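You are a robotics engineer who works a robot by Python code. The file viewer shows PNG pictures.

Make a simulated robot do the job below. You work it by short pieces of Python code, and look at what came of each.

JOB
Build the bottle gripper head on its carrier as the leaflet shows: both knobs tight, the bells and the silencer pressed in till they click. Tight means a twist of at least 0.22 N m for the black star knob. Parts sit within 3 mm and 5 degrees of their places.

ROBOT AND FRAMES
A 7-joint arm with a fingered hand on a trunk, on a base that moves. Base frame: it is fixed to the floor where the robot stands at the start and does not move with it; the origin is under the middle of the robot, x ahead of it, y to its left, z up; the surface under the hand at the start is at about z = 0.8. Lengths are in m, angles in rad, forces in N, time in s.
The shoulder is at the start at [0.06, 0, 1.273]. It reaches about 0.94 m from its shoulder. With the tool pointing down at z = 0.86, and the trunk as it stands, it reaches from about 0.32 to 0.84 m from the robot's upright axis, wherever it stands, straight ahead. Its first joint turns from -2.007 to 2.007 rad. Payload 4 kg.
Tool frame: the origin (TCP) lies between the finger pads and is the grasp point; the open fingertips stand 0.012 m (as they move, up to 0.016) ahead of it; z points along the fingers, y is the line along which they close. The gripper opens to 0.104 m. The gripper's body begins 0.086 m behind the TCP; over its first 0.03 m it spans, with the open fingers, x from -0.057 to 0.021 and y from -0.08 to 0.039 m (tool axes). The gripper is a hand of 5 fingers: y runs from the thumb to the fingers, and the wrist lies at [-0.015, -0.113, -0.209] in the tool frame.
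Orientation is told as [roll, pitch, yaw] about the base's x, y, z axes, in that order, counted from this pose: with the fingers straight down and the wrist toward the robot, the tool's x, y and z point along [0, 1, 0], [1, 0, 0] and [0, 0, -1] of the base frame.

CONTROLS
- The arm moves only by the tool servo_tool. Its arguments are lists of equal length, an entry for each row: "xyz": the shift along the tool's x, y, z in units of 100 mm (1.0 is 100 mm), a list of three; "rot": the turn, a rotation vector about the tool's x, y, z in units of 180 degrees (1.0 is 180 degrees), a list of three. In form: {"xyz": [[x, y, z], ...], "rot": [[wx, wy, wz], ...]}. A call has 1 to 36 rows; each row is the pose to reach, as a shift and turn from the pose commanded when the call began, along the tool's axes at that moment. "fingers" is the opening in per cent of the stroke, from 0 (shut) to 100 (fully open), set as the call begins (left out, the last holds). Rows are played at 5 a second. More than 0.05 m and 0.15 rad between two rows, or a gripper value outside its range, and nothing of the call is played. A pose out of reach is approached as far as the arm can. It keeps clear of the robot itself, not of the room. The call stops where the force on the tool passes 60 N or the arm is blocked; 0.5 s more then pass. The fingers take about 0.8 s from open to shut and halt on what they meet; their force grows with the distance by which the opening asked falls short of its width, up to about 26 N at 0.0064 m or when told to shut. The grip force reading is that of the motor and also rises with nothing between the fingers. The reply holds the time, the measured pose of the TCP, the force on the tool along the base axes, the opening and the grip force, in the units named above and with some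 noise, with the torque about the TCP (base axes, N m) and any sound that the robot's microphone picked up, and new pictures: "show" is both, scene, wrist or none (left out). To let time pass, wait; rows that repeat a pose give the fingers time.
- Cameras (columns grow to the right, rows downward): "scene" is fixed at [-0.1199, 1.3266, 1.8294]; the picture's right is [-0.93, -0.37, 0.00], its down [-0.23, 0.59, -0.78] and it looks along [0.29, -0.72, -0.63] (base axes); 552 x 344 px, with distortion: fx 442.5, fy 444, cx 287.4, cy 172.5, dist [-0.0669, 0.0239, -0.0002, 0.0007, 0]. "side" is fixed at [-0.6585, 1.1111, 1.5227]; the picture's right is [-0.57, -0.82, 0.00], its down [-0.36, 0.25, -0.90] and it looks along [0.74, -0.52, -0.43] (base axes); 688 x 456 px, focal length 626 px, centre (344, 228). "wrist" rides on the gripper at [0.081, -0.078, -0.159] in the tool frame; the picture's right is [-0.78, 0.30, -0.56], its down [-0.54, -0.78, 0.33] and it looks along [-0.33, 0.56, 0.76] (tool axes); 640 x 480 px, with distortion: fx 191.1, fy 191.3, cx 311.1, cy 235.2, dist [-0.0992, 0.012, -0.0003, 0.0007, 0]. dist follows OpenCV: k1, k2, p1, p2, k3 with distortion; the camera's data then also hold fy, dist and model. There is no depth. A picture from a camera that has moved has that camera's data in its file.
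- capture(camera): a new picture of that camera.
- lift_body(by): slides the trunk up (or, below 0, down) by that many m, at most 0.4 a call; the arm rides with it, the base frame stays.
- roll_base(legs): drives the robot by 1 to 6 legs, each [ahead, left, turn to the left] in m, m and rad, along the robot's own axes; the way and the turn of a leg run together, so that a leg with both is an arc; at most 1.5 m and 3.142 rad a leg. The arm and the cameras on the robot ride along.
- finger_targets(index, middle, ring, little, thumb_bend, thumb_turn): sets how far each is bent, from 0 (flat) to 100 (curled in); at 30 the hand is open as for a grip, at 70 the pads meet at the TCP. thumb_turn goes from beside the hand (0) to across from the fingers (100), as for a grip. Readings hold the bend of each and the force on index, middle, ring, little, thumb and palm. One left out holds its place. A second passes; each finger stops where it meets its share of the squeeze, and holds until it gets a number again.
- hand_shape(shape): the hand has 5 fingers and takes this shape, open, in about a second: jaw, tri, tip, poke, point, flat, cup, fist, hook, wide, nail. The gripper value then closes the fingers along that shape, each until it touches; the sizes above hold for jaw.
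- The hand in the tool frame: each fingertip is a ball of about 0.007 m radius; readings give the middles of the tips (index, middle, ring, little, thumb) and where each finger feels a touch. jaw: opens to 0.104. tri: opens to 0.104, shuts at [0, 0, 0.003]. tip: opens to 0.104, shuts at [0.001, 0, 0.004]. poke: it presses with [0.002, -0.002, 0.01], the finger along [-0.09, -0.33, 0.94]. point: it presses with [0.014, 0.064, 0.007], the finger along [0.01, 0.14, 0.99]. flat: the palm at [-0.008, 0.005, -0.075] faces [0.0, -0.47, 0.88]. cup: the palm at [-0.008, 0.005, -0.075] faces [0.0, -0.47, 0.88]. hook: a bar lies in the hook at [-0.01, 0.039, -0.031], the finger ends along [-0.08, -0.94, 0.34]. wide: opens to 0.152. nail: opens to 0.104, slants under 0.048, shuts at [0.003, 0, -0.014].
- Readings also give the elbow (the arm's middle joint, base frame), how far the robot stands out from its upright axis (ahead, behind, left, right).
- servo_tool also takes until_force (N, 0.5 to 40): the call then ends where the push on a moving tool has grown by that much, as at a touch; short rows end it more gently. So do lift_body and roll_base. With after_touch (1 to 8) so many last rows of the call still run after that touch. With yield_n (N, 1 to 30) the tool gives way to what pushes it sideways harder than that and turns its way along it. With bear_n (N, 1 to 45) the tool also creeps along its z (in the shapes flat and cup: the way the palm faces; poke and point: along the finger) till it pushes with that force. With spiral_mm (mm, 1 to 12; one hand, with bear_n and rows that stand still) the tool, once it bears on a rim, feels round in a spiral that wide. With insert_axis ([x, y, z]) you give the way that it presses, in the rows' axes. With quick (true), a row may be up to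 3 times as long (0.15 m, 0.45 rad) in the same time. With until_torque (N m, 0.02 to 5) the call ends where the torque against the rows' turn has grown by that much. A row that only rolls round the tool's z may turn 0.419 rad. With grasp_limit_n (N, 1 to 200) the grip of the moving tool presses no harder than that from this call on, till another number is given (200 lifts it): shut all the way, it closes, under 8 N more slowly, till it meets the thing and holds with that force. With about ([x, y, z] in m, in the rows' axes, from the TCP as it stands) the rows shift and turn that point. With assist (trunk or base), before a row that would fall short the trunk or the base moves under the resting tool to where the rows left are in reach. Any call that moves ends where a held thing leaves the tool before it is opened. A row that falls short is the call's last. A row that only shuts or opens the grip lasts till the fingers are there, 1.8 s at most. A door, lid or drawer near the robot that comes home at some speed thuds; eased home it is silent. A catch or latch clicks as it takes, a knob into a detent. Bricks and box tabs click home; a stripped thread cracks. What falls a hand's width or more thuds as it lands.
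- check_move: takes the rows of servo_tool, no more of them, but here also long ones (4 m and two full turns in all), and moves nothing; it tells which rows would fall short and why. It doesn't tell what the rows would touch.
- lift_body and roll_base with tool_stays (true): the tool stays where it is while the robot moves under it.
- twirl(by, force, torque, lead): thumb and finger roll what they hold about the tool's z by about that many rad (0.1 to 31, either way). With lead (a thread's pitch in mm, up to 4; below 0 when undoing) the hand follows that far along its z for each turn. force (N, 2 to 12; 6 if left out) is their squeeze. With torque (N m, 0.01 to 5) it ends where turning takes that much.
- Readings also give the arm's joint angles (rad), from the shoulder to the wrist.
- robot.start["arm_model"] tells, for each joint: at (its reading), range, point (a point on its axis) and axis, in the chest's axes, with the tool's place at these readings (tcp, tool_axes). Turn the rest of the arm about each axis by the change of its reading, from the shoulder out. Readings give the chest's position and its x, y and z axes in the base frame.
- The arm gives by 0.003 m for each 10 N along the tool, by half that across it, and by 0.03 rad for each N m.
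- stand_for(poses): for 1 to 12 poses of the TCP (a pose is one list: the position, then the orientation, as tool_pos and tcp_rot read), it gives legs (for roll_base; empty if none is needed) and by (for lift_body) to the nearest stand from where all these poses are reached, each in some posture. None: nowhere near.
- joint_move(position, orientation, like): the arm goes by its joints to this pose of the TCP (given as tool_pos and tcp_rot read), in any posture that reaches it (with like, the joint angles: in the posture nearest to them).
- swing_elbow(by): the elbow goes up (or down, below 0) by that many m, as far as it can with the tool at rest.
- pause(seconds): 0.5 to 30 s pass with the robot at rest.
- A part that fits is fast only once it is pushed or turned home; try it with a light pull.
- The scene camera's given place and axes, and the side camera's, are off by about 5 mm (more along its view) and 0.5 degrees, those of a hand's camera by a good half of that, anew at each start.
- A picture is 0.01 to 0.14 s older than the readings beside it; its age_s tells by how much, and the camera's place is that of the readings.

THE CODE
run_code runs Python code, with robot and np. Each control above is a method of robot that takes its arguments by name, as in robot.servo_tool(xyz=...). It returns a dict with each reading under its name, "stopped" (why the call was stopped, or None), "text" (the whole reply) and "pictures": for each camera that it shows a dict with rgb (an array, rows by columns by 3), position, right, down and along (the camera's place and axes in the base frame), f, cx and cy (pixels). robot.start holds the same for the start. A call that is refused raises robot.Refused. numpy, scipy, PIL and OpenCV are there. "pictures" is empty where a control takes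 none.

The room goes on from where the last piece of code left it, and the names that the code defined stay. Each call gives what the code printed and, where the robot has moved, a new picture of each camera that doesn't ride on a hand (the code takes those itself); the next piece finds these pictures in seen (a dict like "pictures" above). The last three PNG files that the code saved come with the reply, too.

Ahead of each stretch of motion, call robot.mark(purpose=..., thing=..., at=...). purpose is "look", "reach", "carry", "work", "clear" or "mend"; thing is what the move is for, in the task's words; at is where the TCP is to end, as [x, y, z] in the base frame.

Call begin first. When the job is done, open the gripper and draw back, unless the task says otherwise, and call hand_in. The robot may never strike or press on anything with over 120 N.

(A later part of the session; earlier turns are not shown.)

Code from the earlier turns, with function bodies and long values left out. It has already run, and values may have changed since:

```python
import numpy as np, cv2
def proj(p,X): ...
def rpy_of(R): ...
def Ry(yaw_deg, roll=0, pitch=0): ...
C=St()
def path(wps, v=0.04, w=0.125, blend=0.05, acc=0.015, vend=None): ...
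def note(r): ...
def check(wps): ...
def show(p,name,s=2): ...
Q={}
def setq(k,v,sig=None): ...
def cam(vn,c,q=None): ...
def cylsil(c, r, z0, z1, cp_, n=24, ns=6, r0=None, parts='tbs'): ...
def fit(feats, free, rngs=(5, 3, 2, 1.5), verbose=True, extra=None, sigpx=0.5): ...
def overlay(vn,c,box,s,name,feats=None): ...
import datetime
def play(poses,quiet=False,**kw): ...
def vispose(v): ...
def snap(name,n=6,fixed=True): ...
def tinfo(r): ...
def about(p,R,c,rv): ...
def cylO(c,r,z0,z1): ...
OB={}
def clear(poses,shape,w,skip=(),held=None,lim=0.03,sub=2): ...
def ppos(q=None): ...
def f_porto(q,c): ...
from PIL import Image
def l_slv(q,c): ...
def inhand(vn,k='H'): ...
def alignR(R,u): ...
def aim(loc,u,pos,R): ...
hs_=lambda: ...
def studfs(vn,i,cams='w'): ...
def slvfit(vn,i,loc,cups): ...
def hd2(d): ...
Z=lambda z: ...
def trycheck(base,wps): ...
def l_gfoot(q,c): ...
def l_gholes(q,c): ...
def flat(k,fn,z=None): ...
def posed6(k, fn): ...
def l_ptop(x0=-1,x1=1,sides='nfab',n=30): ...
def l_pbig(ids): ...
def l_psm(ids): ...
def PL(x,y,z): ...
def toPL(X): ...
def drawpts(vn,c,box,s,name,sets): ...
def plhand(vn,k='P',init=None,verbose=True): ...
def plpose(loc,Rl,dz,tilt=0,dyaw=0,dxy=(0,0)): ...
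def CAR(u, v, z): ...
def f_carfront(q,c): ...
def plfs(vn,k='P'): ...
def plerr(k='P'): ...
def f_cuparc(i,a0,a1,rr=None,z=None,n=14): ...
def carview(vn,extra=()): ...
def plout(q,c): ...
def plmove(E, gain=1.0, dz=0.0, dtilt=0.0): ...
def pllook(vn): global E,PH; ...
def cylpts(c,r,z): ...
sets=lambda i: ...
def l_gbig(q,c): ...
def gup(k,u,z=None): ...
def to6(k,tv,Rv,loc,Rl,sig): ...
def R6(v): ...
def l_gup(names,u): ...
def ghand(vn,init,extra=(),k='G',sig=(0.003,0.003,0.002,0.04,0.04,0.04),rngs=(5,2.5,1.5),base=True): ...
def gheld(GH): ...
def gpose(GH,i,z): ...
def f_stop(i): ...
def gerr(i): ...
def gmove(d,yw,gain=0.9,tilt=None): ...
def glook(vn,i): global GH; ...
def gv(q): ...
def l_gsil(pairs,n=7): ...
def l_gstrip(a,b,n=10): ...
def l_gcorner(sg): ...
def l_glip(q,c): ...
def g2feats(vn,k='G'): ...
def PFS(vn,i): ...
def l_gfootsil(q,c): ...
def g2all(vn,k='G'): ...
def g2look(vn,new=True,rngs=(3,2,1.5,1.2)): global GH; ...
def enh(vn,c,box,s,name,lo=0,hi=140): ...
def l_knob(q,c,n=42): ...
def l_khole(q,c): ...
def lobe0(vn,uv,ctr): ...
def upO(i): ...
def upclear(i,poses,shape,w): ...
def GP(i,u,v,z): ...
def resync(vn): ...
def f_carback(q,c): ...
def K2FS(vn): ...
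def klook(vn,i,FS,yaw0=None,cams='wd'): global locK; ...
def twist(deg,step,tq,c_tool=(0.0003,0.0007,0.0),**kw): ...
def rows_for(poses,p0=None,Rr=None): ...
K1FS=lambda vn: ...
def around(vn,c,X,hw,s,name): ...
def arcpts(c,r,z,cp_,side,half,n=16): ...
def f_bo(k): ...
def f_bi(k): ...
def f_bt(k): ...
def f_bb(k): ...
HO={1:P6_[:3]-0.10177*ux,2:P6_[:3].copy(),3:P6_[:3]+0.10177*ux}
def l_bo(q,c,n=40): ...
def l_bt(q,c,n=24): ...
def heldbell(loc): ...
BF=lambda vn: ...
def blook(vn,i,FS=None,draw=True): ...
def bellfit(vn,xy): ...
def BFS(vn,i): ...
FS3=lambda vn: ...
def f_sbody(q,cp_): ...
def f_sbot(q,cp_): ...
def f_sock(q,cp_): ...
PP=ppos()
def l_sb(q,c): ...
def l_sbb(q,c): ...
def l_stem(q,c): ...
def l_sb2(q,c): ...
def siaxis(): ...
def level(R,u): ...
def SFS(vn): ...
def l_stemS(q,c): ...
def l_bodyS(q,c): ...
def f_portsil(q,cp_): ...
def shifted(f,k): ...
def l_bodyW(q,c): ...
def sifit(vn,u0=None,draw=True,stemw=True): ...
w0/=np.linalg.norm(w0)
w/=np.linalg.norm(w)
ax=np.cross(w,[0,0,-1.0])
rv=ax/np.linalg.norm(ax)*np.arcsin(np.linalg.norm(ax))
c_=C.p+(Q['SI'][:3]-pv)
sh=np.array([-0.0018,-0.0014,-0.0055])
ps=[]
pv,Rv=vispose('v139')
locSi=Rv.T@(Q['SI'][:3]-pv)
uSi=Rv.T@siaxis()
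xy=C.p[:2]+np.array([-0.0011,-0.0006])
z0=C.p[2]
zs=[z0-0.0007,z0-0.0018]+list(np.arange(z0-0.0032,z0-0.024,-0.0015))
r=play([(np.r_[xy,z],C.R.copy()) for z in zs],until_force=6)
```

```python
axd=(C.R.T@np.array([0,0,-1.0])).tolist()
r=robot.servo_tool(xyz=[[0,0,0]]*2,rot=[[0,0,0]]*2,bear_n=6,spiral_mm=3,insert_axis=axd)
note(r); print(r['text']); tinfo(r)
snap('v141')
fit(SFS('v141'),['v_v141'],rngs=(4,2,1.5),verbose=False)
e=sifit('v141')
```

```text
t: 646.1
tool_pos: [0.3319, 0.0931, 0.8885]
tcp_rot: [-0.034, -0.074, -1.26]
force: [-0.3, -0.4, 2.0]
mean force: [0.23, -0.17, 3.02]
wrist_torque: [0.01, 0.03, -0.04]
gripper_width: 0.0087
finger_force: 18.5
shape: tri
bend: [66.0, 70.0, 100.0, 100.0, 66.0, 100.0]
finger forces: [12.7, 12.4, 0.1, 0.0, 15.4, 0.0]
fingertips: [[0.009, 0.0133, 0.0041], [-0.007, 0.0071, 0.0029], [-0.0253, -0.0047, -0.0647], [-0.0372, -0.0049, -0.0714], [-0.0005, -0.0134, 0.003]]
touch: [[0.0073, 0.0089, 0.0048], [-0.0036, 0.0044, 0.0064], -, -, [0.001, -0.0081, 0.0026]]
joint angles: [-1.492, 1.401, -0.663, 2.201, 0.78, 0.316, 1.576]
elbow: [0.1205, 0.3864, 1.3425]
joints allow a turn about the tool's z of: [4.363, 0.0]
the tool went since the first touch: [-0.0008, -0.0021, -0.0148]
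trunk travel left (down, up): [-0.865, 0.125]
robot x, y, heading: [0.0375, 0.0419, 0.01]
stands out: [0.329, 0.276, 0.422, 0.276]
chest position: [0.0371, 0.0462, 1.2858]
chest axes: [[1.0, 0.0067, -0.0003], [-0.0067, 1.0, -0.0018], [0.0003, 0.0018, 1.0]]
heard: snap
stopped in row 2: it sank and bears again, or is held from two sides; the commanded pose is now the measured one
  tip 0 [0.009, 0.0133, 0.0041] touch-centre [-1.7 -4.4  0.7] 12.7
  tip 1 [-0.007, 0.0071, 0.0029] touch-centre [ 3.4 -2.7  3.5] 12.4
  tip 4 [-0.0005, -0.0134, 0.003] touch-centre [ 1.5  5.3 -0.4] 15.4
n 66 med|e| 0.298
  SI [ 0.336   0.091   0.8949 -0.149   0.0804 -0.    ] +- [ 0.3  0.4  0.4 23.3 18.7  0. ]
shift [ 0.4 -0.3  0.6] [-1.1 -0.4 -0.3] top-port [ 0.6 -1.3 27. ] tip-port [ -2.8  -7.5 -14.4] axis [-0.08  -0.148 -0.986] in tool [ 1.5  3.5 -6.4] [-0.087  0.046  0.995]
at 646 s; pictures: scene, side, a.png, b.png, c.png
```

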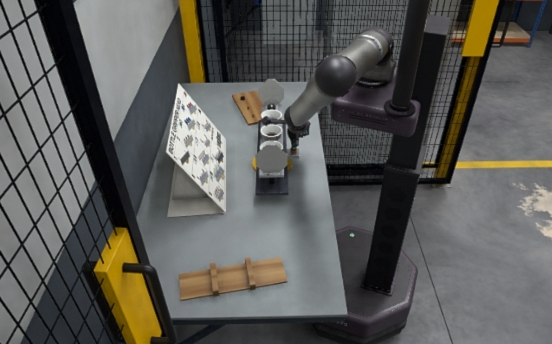

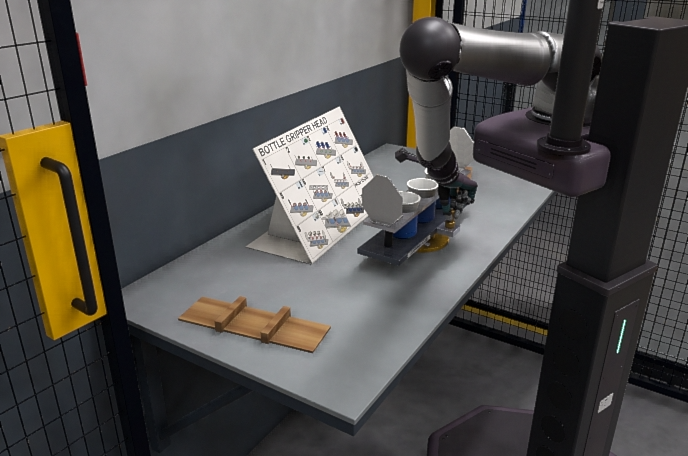

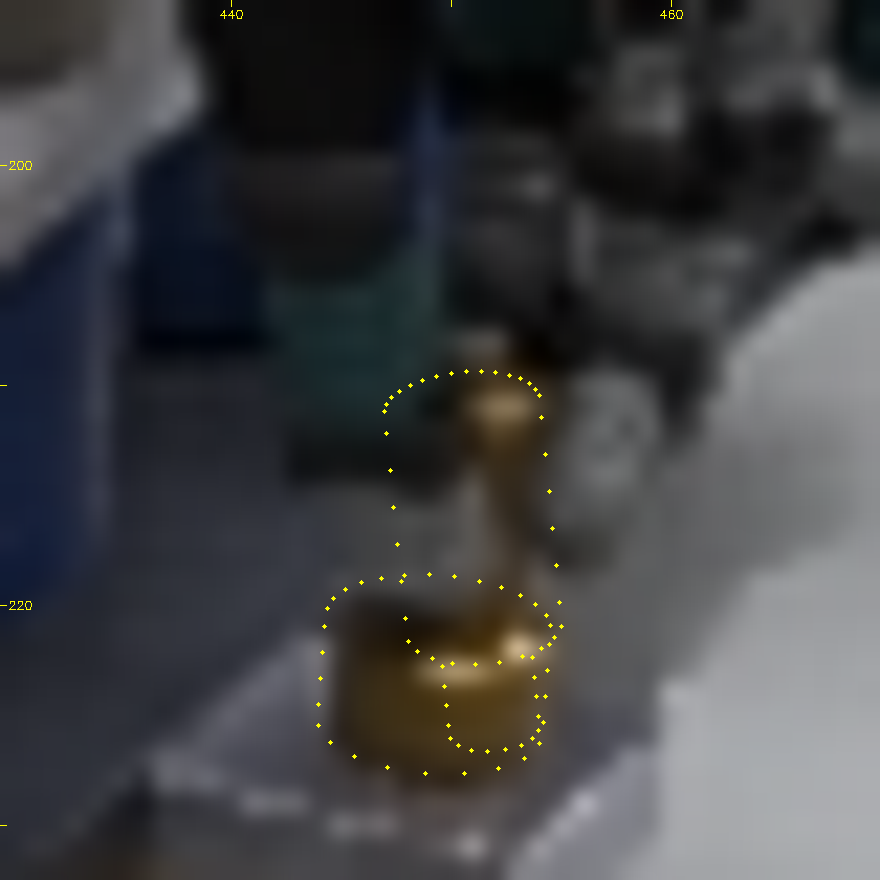

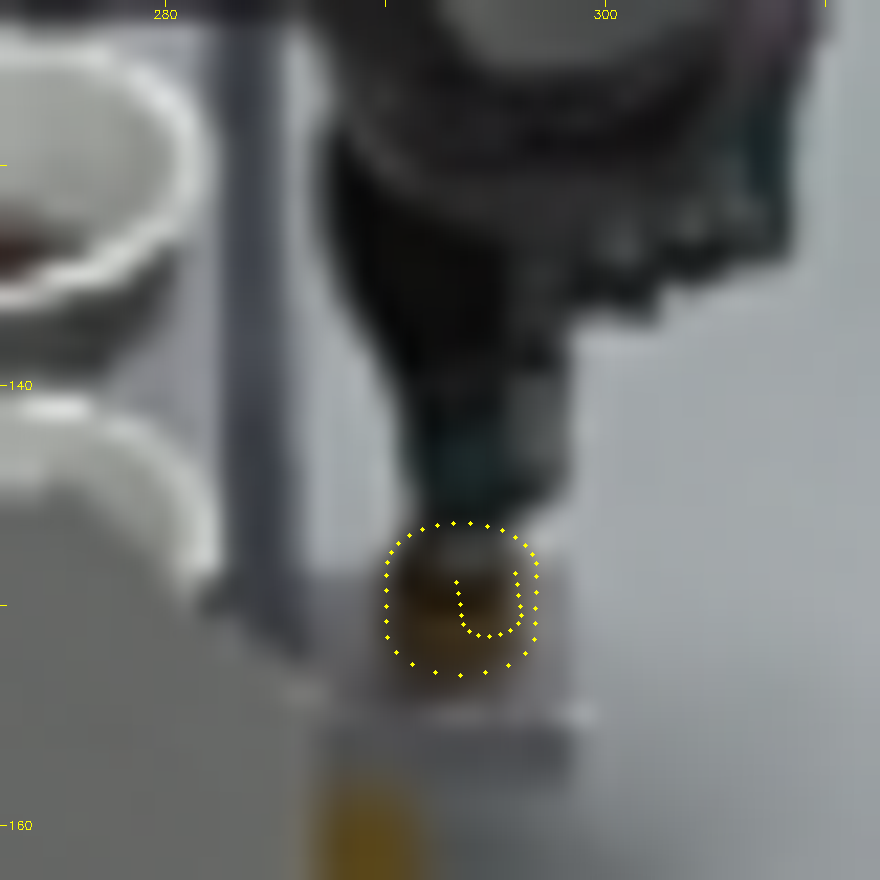

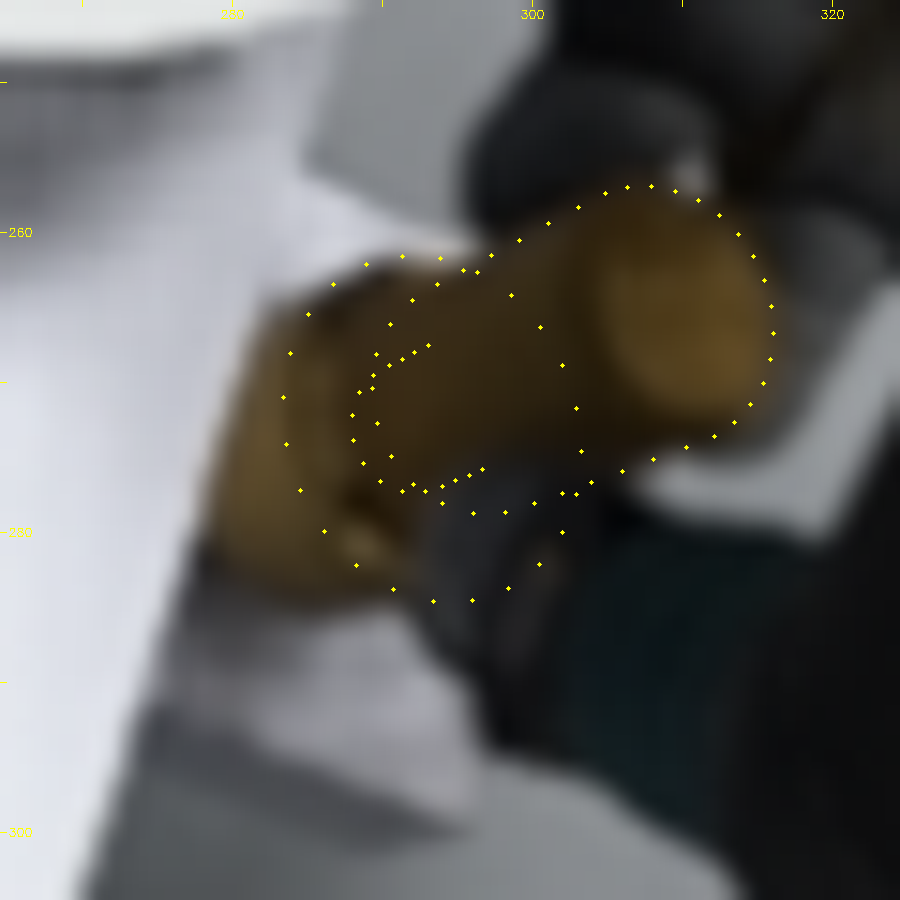

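```python
resync('v141'); print(C.p,np.degrees(rpy_of(C.R)))
robot.mark(purpose='work',thing='brass silencer, light pull',at=[float(C.p[0]),float(C.p[1]),float(C.p[2]+0.001)])
z0=C.p[2]
r=play([(np.r_[C.p[:2],z0+0.001*k],C.R.copy()) for k in range(1,7)],until_force=5.5)
print(C.p[2]-z0); tinfo(r)
snap('v142')
fit(SFS('v142'),['v_v142'],rngs=(4,2,1.5),verbose=False)
print(vispose('v142')[0]-vispose('v141')[0])
enh('v142','w',(265,245,325,305),15,'a.png',lo=10,hi=160)
```

```text
[0.33347757 0.09337963 0.88830608] [ -1.95084813  -4.12945193 -72.38447484]
t 647.6 pos [0.3305, 0.0912, 0.889] cam [0.3303, 0.0904, 0.8886] rot [-0.034, -0.074, -1.26] F [-2.2, 0.0, -0.8] T [0.01, 0.04, -0.05] w 0.0083 gf 18.1 [11.4, 12.2, 0.1, 0.0, 15.6, 0.0] STOP: stopped in row 5: the force on the tool changed by as much as was asked; the commanded pose now lies on the row's line, as far along as the tool got
    ['touch: [[0.0073, 0.009, 0.0026], [-0.0042, 0.004, 0.0061], -, -, [0.0007, -0.0086, 0.0024]]']
0.0005500000000000504
  tip 0 [0.0086, 0.013, 0.0045] touch-centre [-1.3 -4.  -1.9] 11.4
  tip 1 [-0.0083, 0.0057, 0.0029] touch-centre [ 4.1 -1.7  3.2] 12.2
  tip 4 [-0.0005, -0.0134, 0.003] touch-centre [ 1.2  4.8 -0.6] 15.6
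[-0.0007049  -0.00098987  0.00060629]
at 648 s; pictures: scene, side, a.png
```

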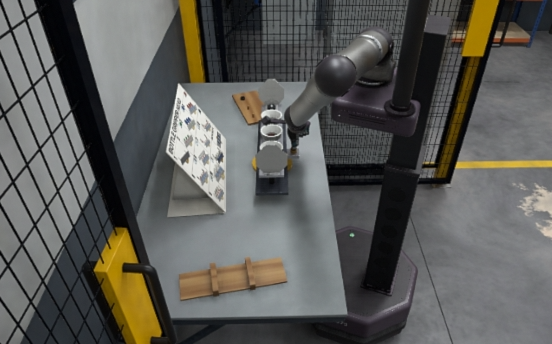

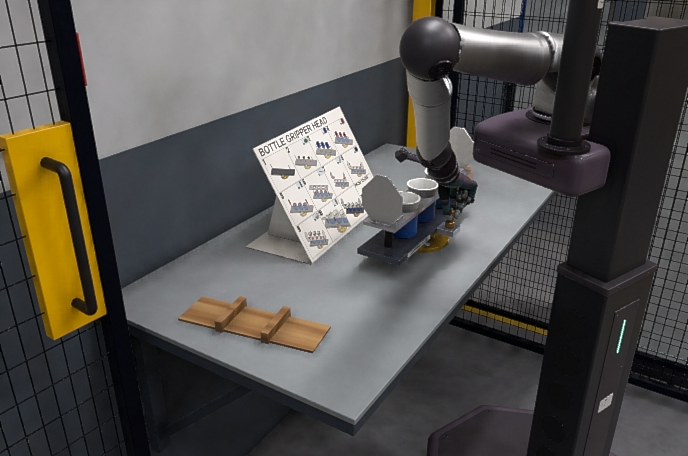

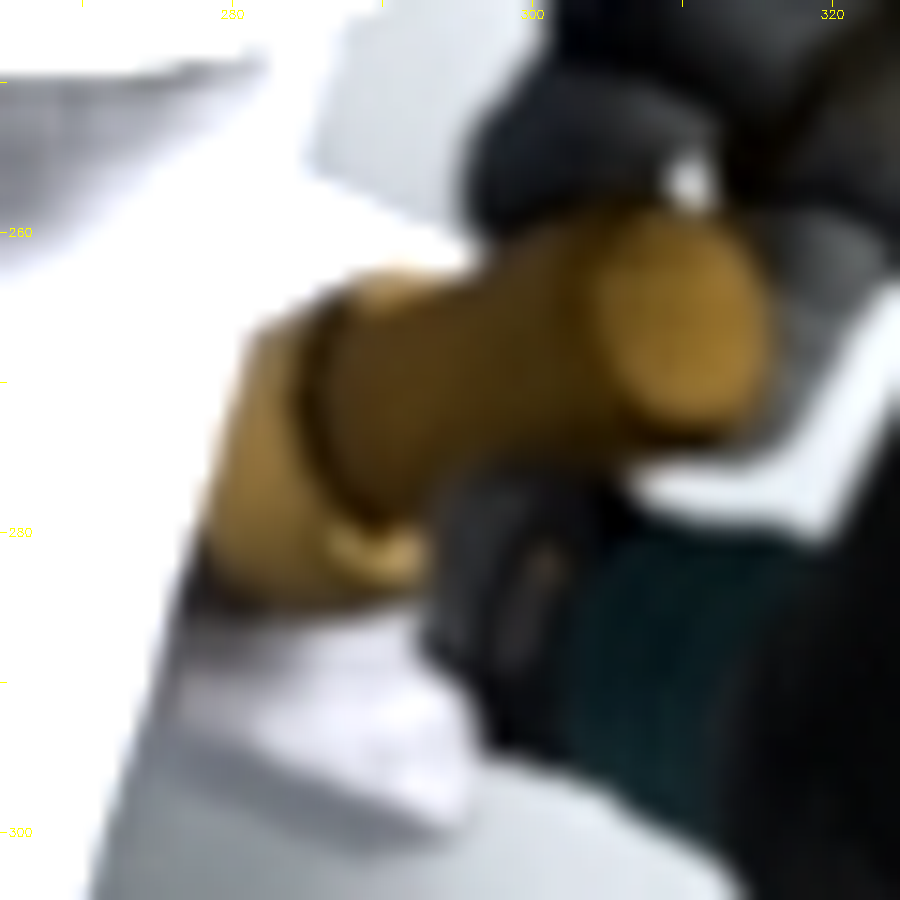

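```python
resync('v142')
OB['sil']=cylO(PP[:2],0.009,0.868,0.897)
p_save=(C.p.copy(),C.R.copy())
wps=[(np.r_[C.p[:2],0.93],C.R),(np.array([C.p[0]+0.002,C.p[1]-0.005,1.0]),Ry(-72)),(np.array([0.35,0.06,1.10]),Ry(-72))]
ps=[p_save]*2+path(wps,v=0.035,w=0.1,blend=0.03)
ck=check(ps).split('\n')[0]; cl_=clear(ps,'tri',0.052,lim=0.05,skip=('port',))
print(len(ps),ck,cl_)
if ck.startswith('every') and all(x[1]>=10 for x in cl_):
    robot.mark(purpose='clear',thing='brass silencer',at=[0.35,0.06,1.10])
    r=play(ps,fingers=50,grasp_limit_n=200)
    snap('v143')
    show(cam('v143','w'),'w.png')
    around('v143','d',np.array([0.39,0.12,0.92]),62,7,'a.png')
    around('v143','s',np.array([0.39,0.12,0.92]),55,8,'b.png')
```

```text
10 every row is in reach [('sil', 16, 'index', 0), ('plate', 25, 'thumb', 0), ('whiteA', 29, 'palm', 0), ('carrier', 31, 'thumb', 0.5), ('cup2', 41, 'index', 0), ('whiteB', 43, 'thumb', 0), ('cup1', 49, 'thumb', 0)]
t 651.1 pos [0.349, 0.0607, 1.1008] cam [0.349, 0.0596, 1.1004] rot [0.002, -0.003, -1.259] F [-0.1, -0.5, 0.2] T [0.03, 0.03, -0.03] w 0.052 gf 0.0 [0.1, 0.0, 0.0, 0.0, 0.1, 0.0]
at 651 s; pictures: scene, side, w.png, a.png, b.png
```

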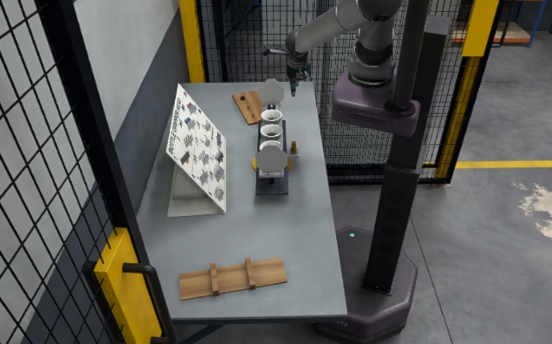

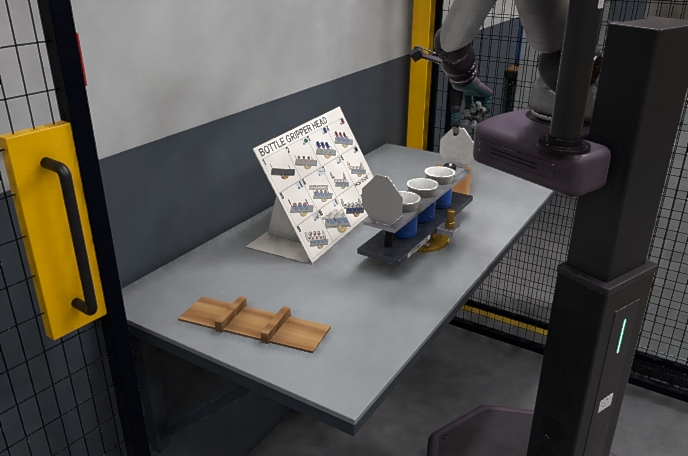

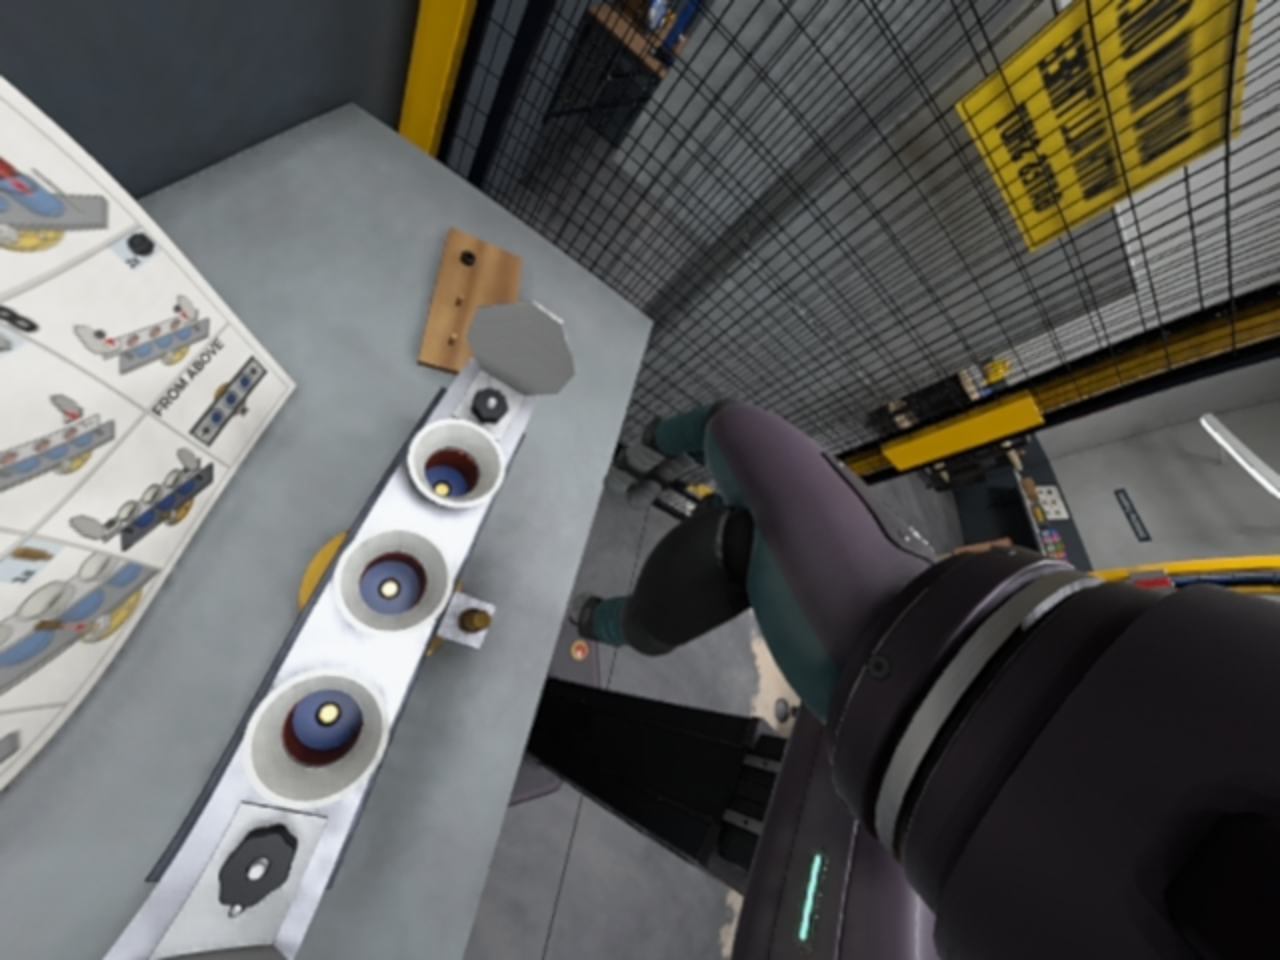

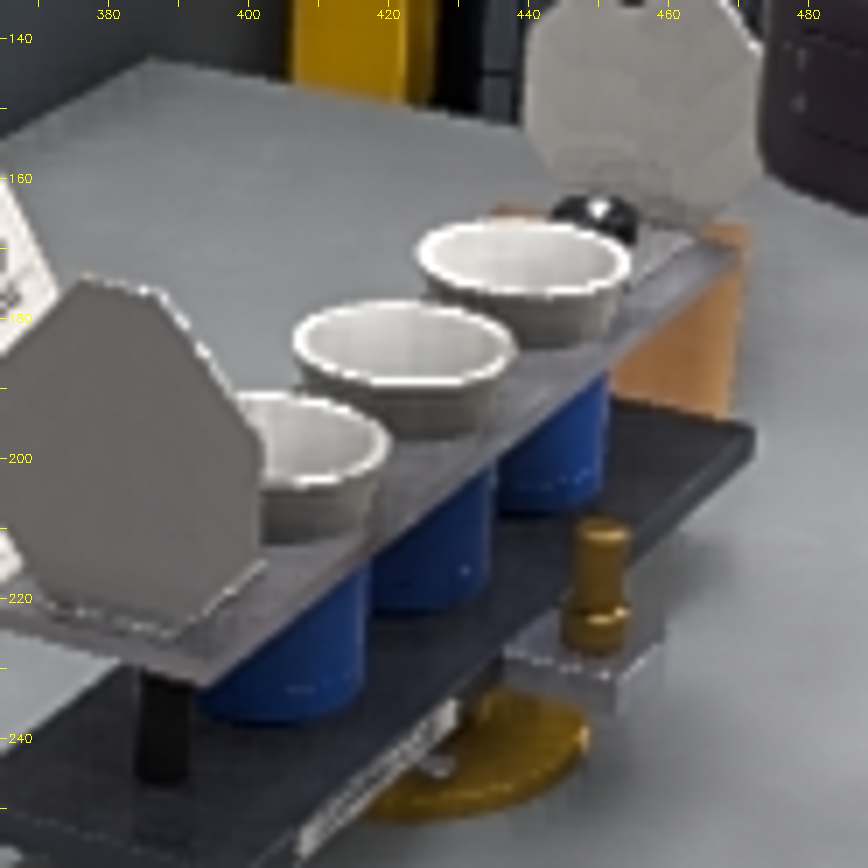

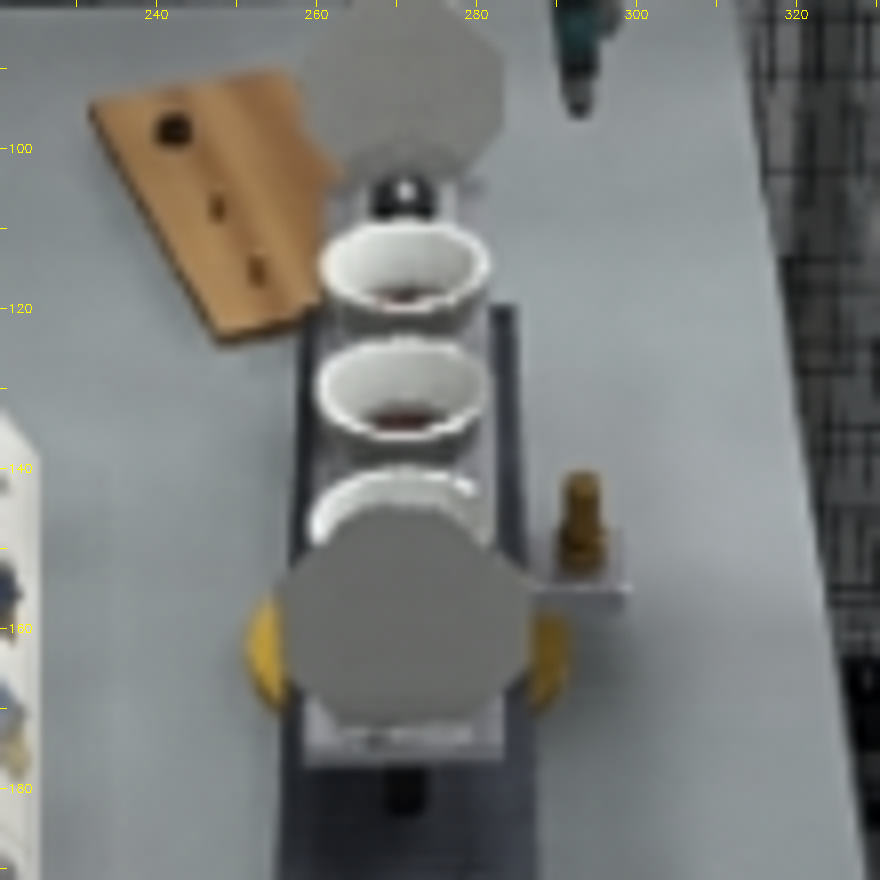

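```python
fit(SFS('v143'),['v_v143'],rngs=(4,2,1.5),verbose=False)
for c_ in 'ds': setq('sh'+c_,[0,0,0],[0.002]*3)
def f_portlow(q,cp_): return cylsil(ppos()[:2],0.0125,0.855,0.866,cp_,parts='bs',n=14,ns=4)
fit([('v143',c_,shifted(f_portlow,'sh'+c_),'y') for c_ in 'ds'],['shd','shs'],rngs=(1.5,1.2),verbose=False)
setq('SI',np.r_[PP+[0,0,0.029],0,0,0],(0.003,0.003,0.003,0.1,0.1,1e-5))
def l_bU(q,c): return cylsil(np.zeros(2),0.0086,-0.022,-0.0008,c,parts='ts',n=14,ns=6)
fs=[('v143',c_,shifted(posed6('SI',l_bU),'sh'+c_),'y') for c_ in 'ds']
fit(fs,['SI'],rngs=(2,1.3,1.0))
print('silencer top-port mm',np.round((Q['SI'][:3]-PP)*1000,1),'tilt deg',np.round(np.degrees(Q['SI'][3:5]),1))
u,v=np.array(proj(cam('v143','d'),np.array([PP+[0,0,0.012]]))).ravel()[:2]
overlay('v143','d',(int(u-18),int(v-18),int(u+18),int(v+18)),22,'a.png',feats=fs[:1])
for i in (1,2,3):
    setq('SB',np.r_[HO[i][:2],0.9495,0,0,0],(0.002,0.002,0.003,0.03,0.03,1e-5))
    fit([('v143','w',posed6('SB',l_bo),'la'),('v143','w',posed6('SB',l_bt),'l'),('v143','d',posed6('SB',l_bo),'l')],['SB'],rngs=(2,1.2),verbose=False); print('bell',i,np.round((Q['SB'][:3]-HO[i])*1000,1),np.round(np.degrees(Q['SB'][3:5]),1))
k1=Q['K1'].copy()
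setq('Kc',k1,(0.002,0.002,0.001,1e-3,1e-3,0.3)); fit([('v143','w',posed6('Kc',l_knob),'k')],['Kc'],rngs=(2,1.2),verbose=False); print('knob1',np.round((Q['Kc'][:3]-k1[:3])*1000,1),np.round(np.degrees(Q['Kc'][5]-k1[5]),1))
A=np.asarray(robot.start['pictures']['scene']['rgb']); B=np.asarray(cam('v143','s')['rgb']).astype(np.uint8)
Image.fromarray(np.hstack([A[60:330,130:360],B[60:330,130:360]])).resize((1380,810),Image.LANCZOS).save('b.png')
print(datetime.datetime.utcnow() if hasattr(datetime,'datetime') else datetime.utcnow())
```

```text
n 51 med|e| 0.225
  SI [ 0.3334  0.0939  0.8969 -0.0277 -0.0336  0.    ] +- [ 1.   1.2  0.9 70.6 62.6  0. ]
silencer top-port mm [-2.   1.6 28.9] tilt deg [-1.6 -1.9]
bell 1 [-0.1 -0.4 24.6] [-0.2 -1.2]
bell 2 [-0.3  0.3 24.6] [-0.8 -1.1]
bell 3 [ 0.  -0.3 24.4] [-0.1 -0.9]
knob1 [-0.2 -0.7 -0.1] -1.7
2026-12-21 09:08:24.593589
at 651 s; pictures: a.png, b.png
```

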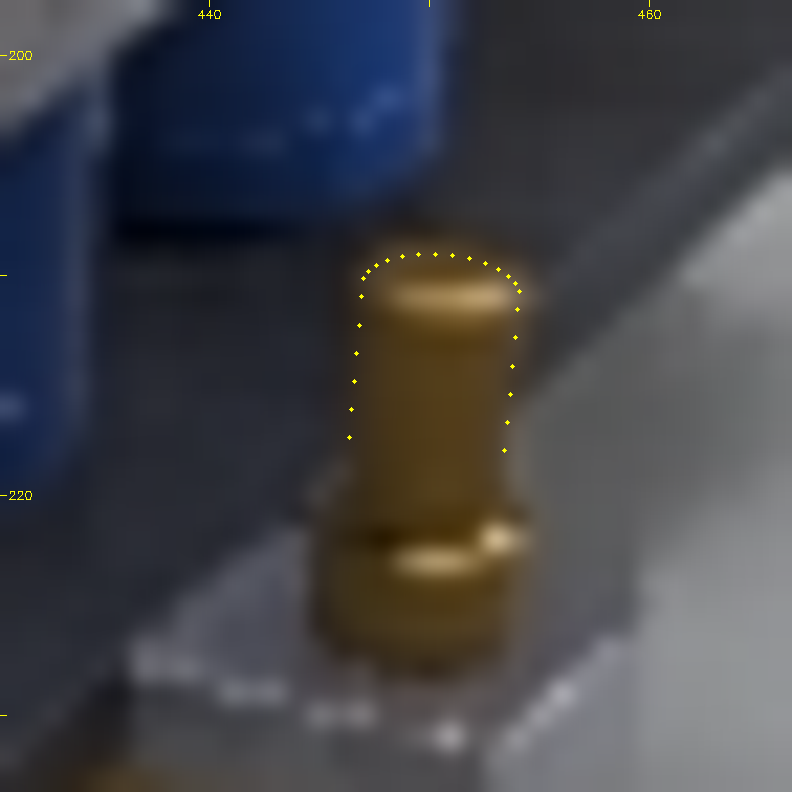

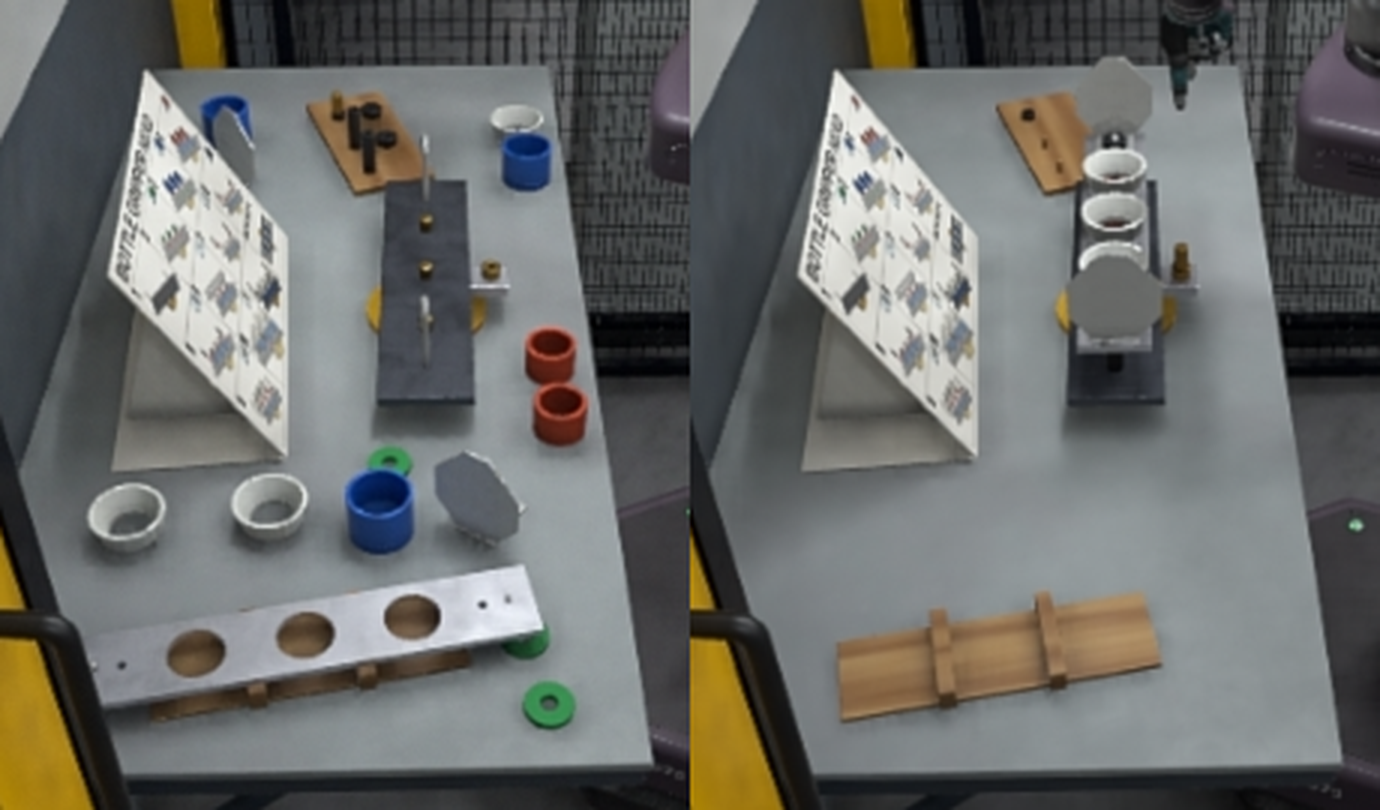

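Request:
hand_in()

```text
Handed in.
```

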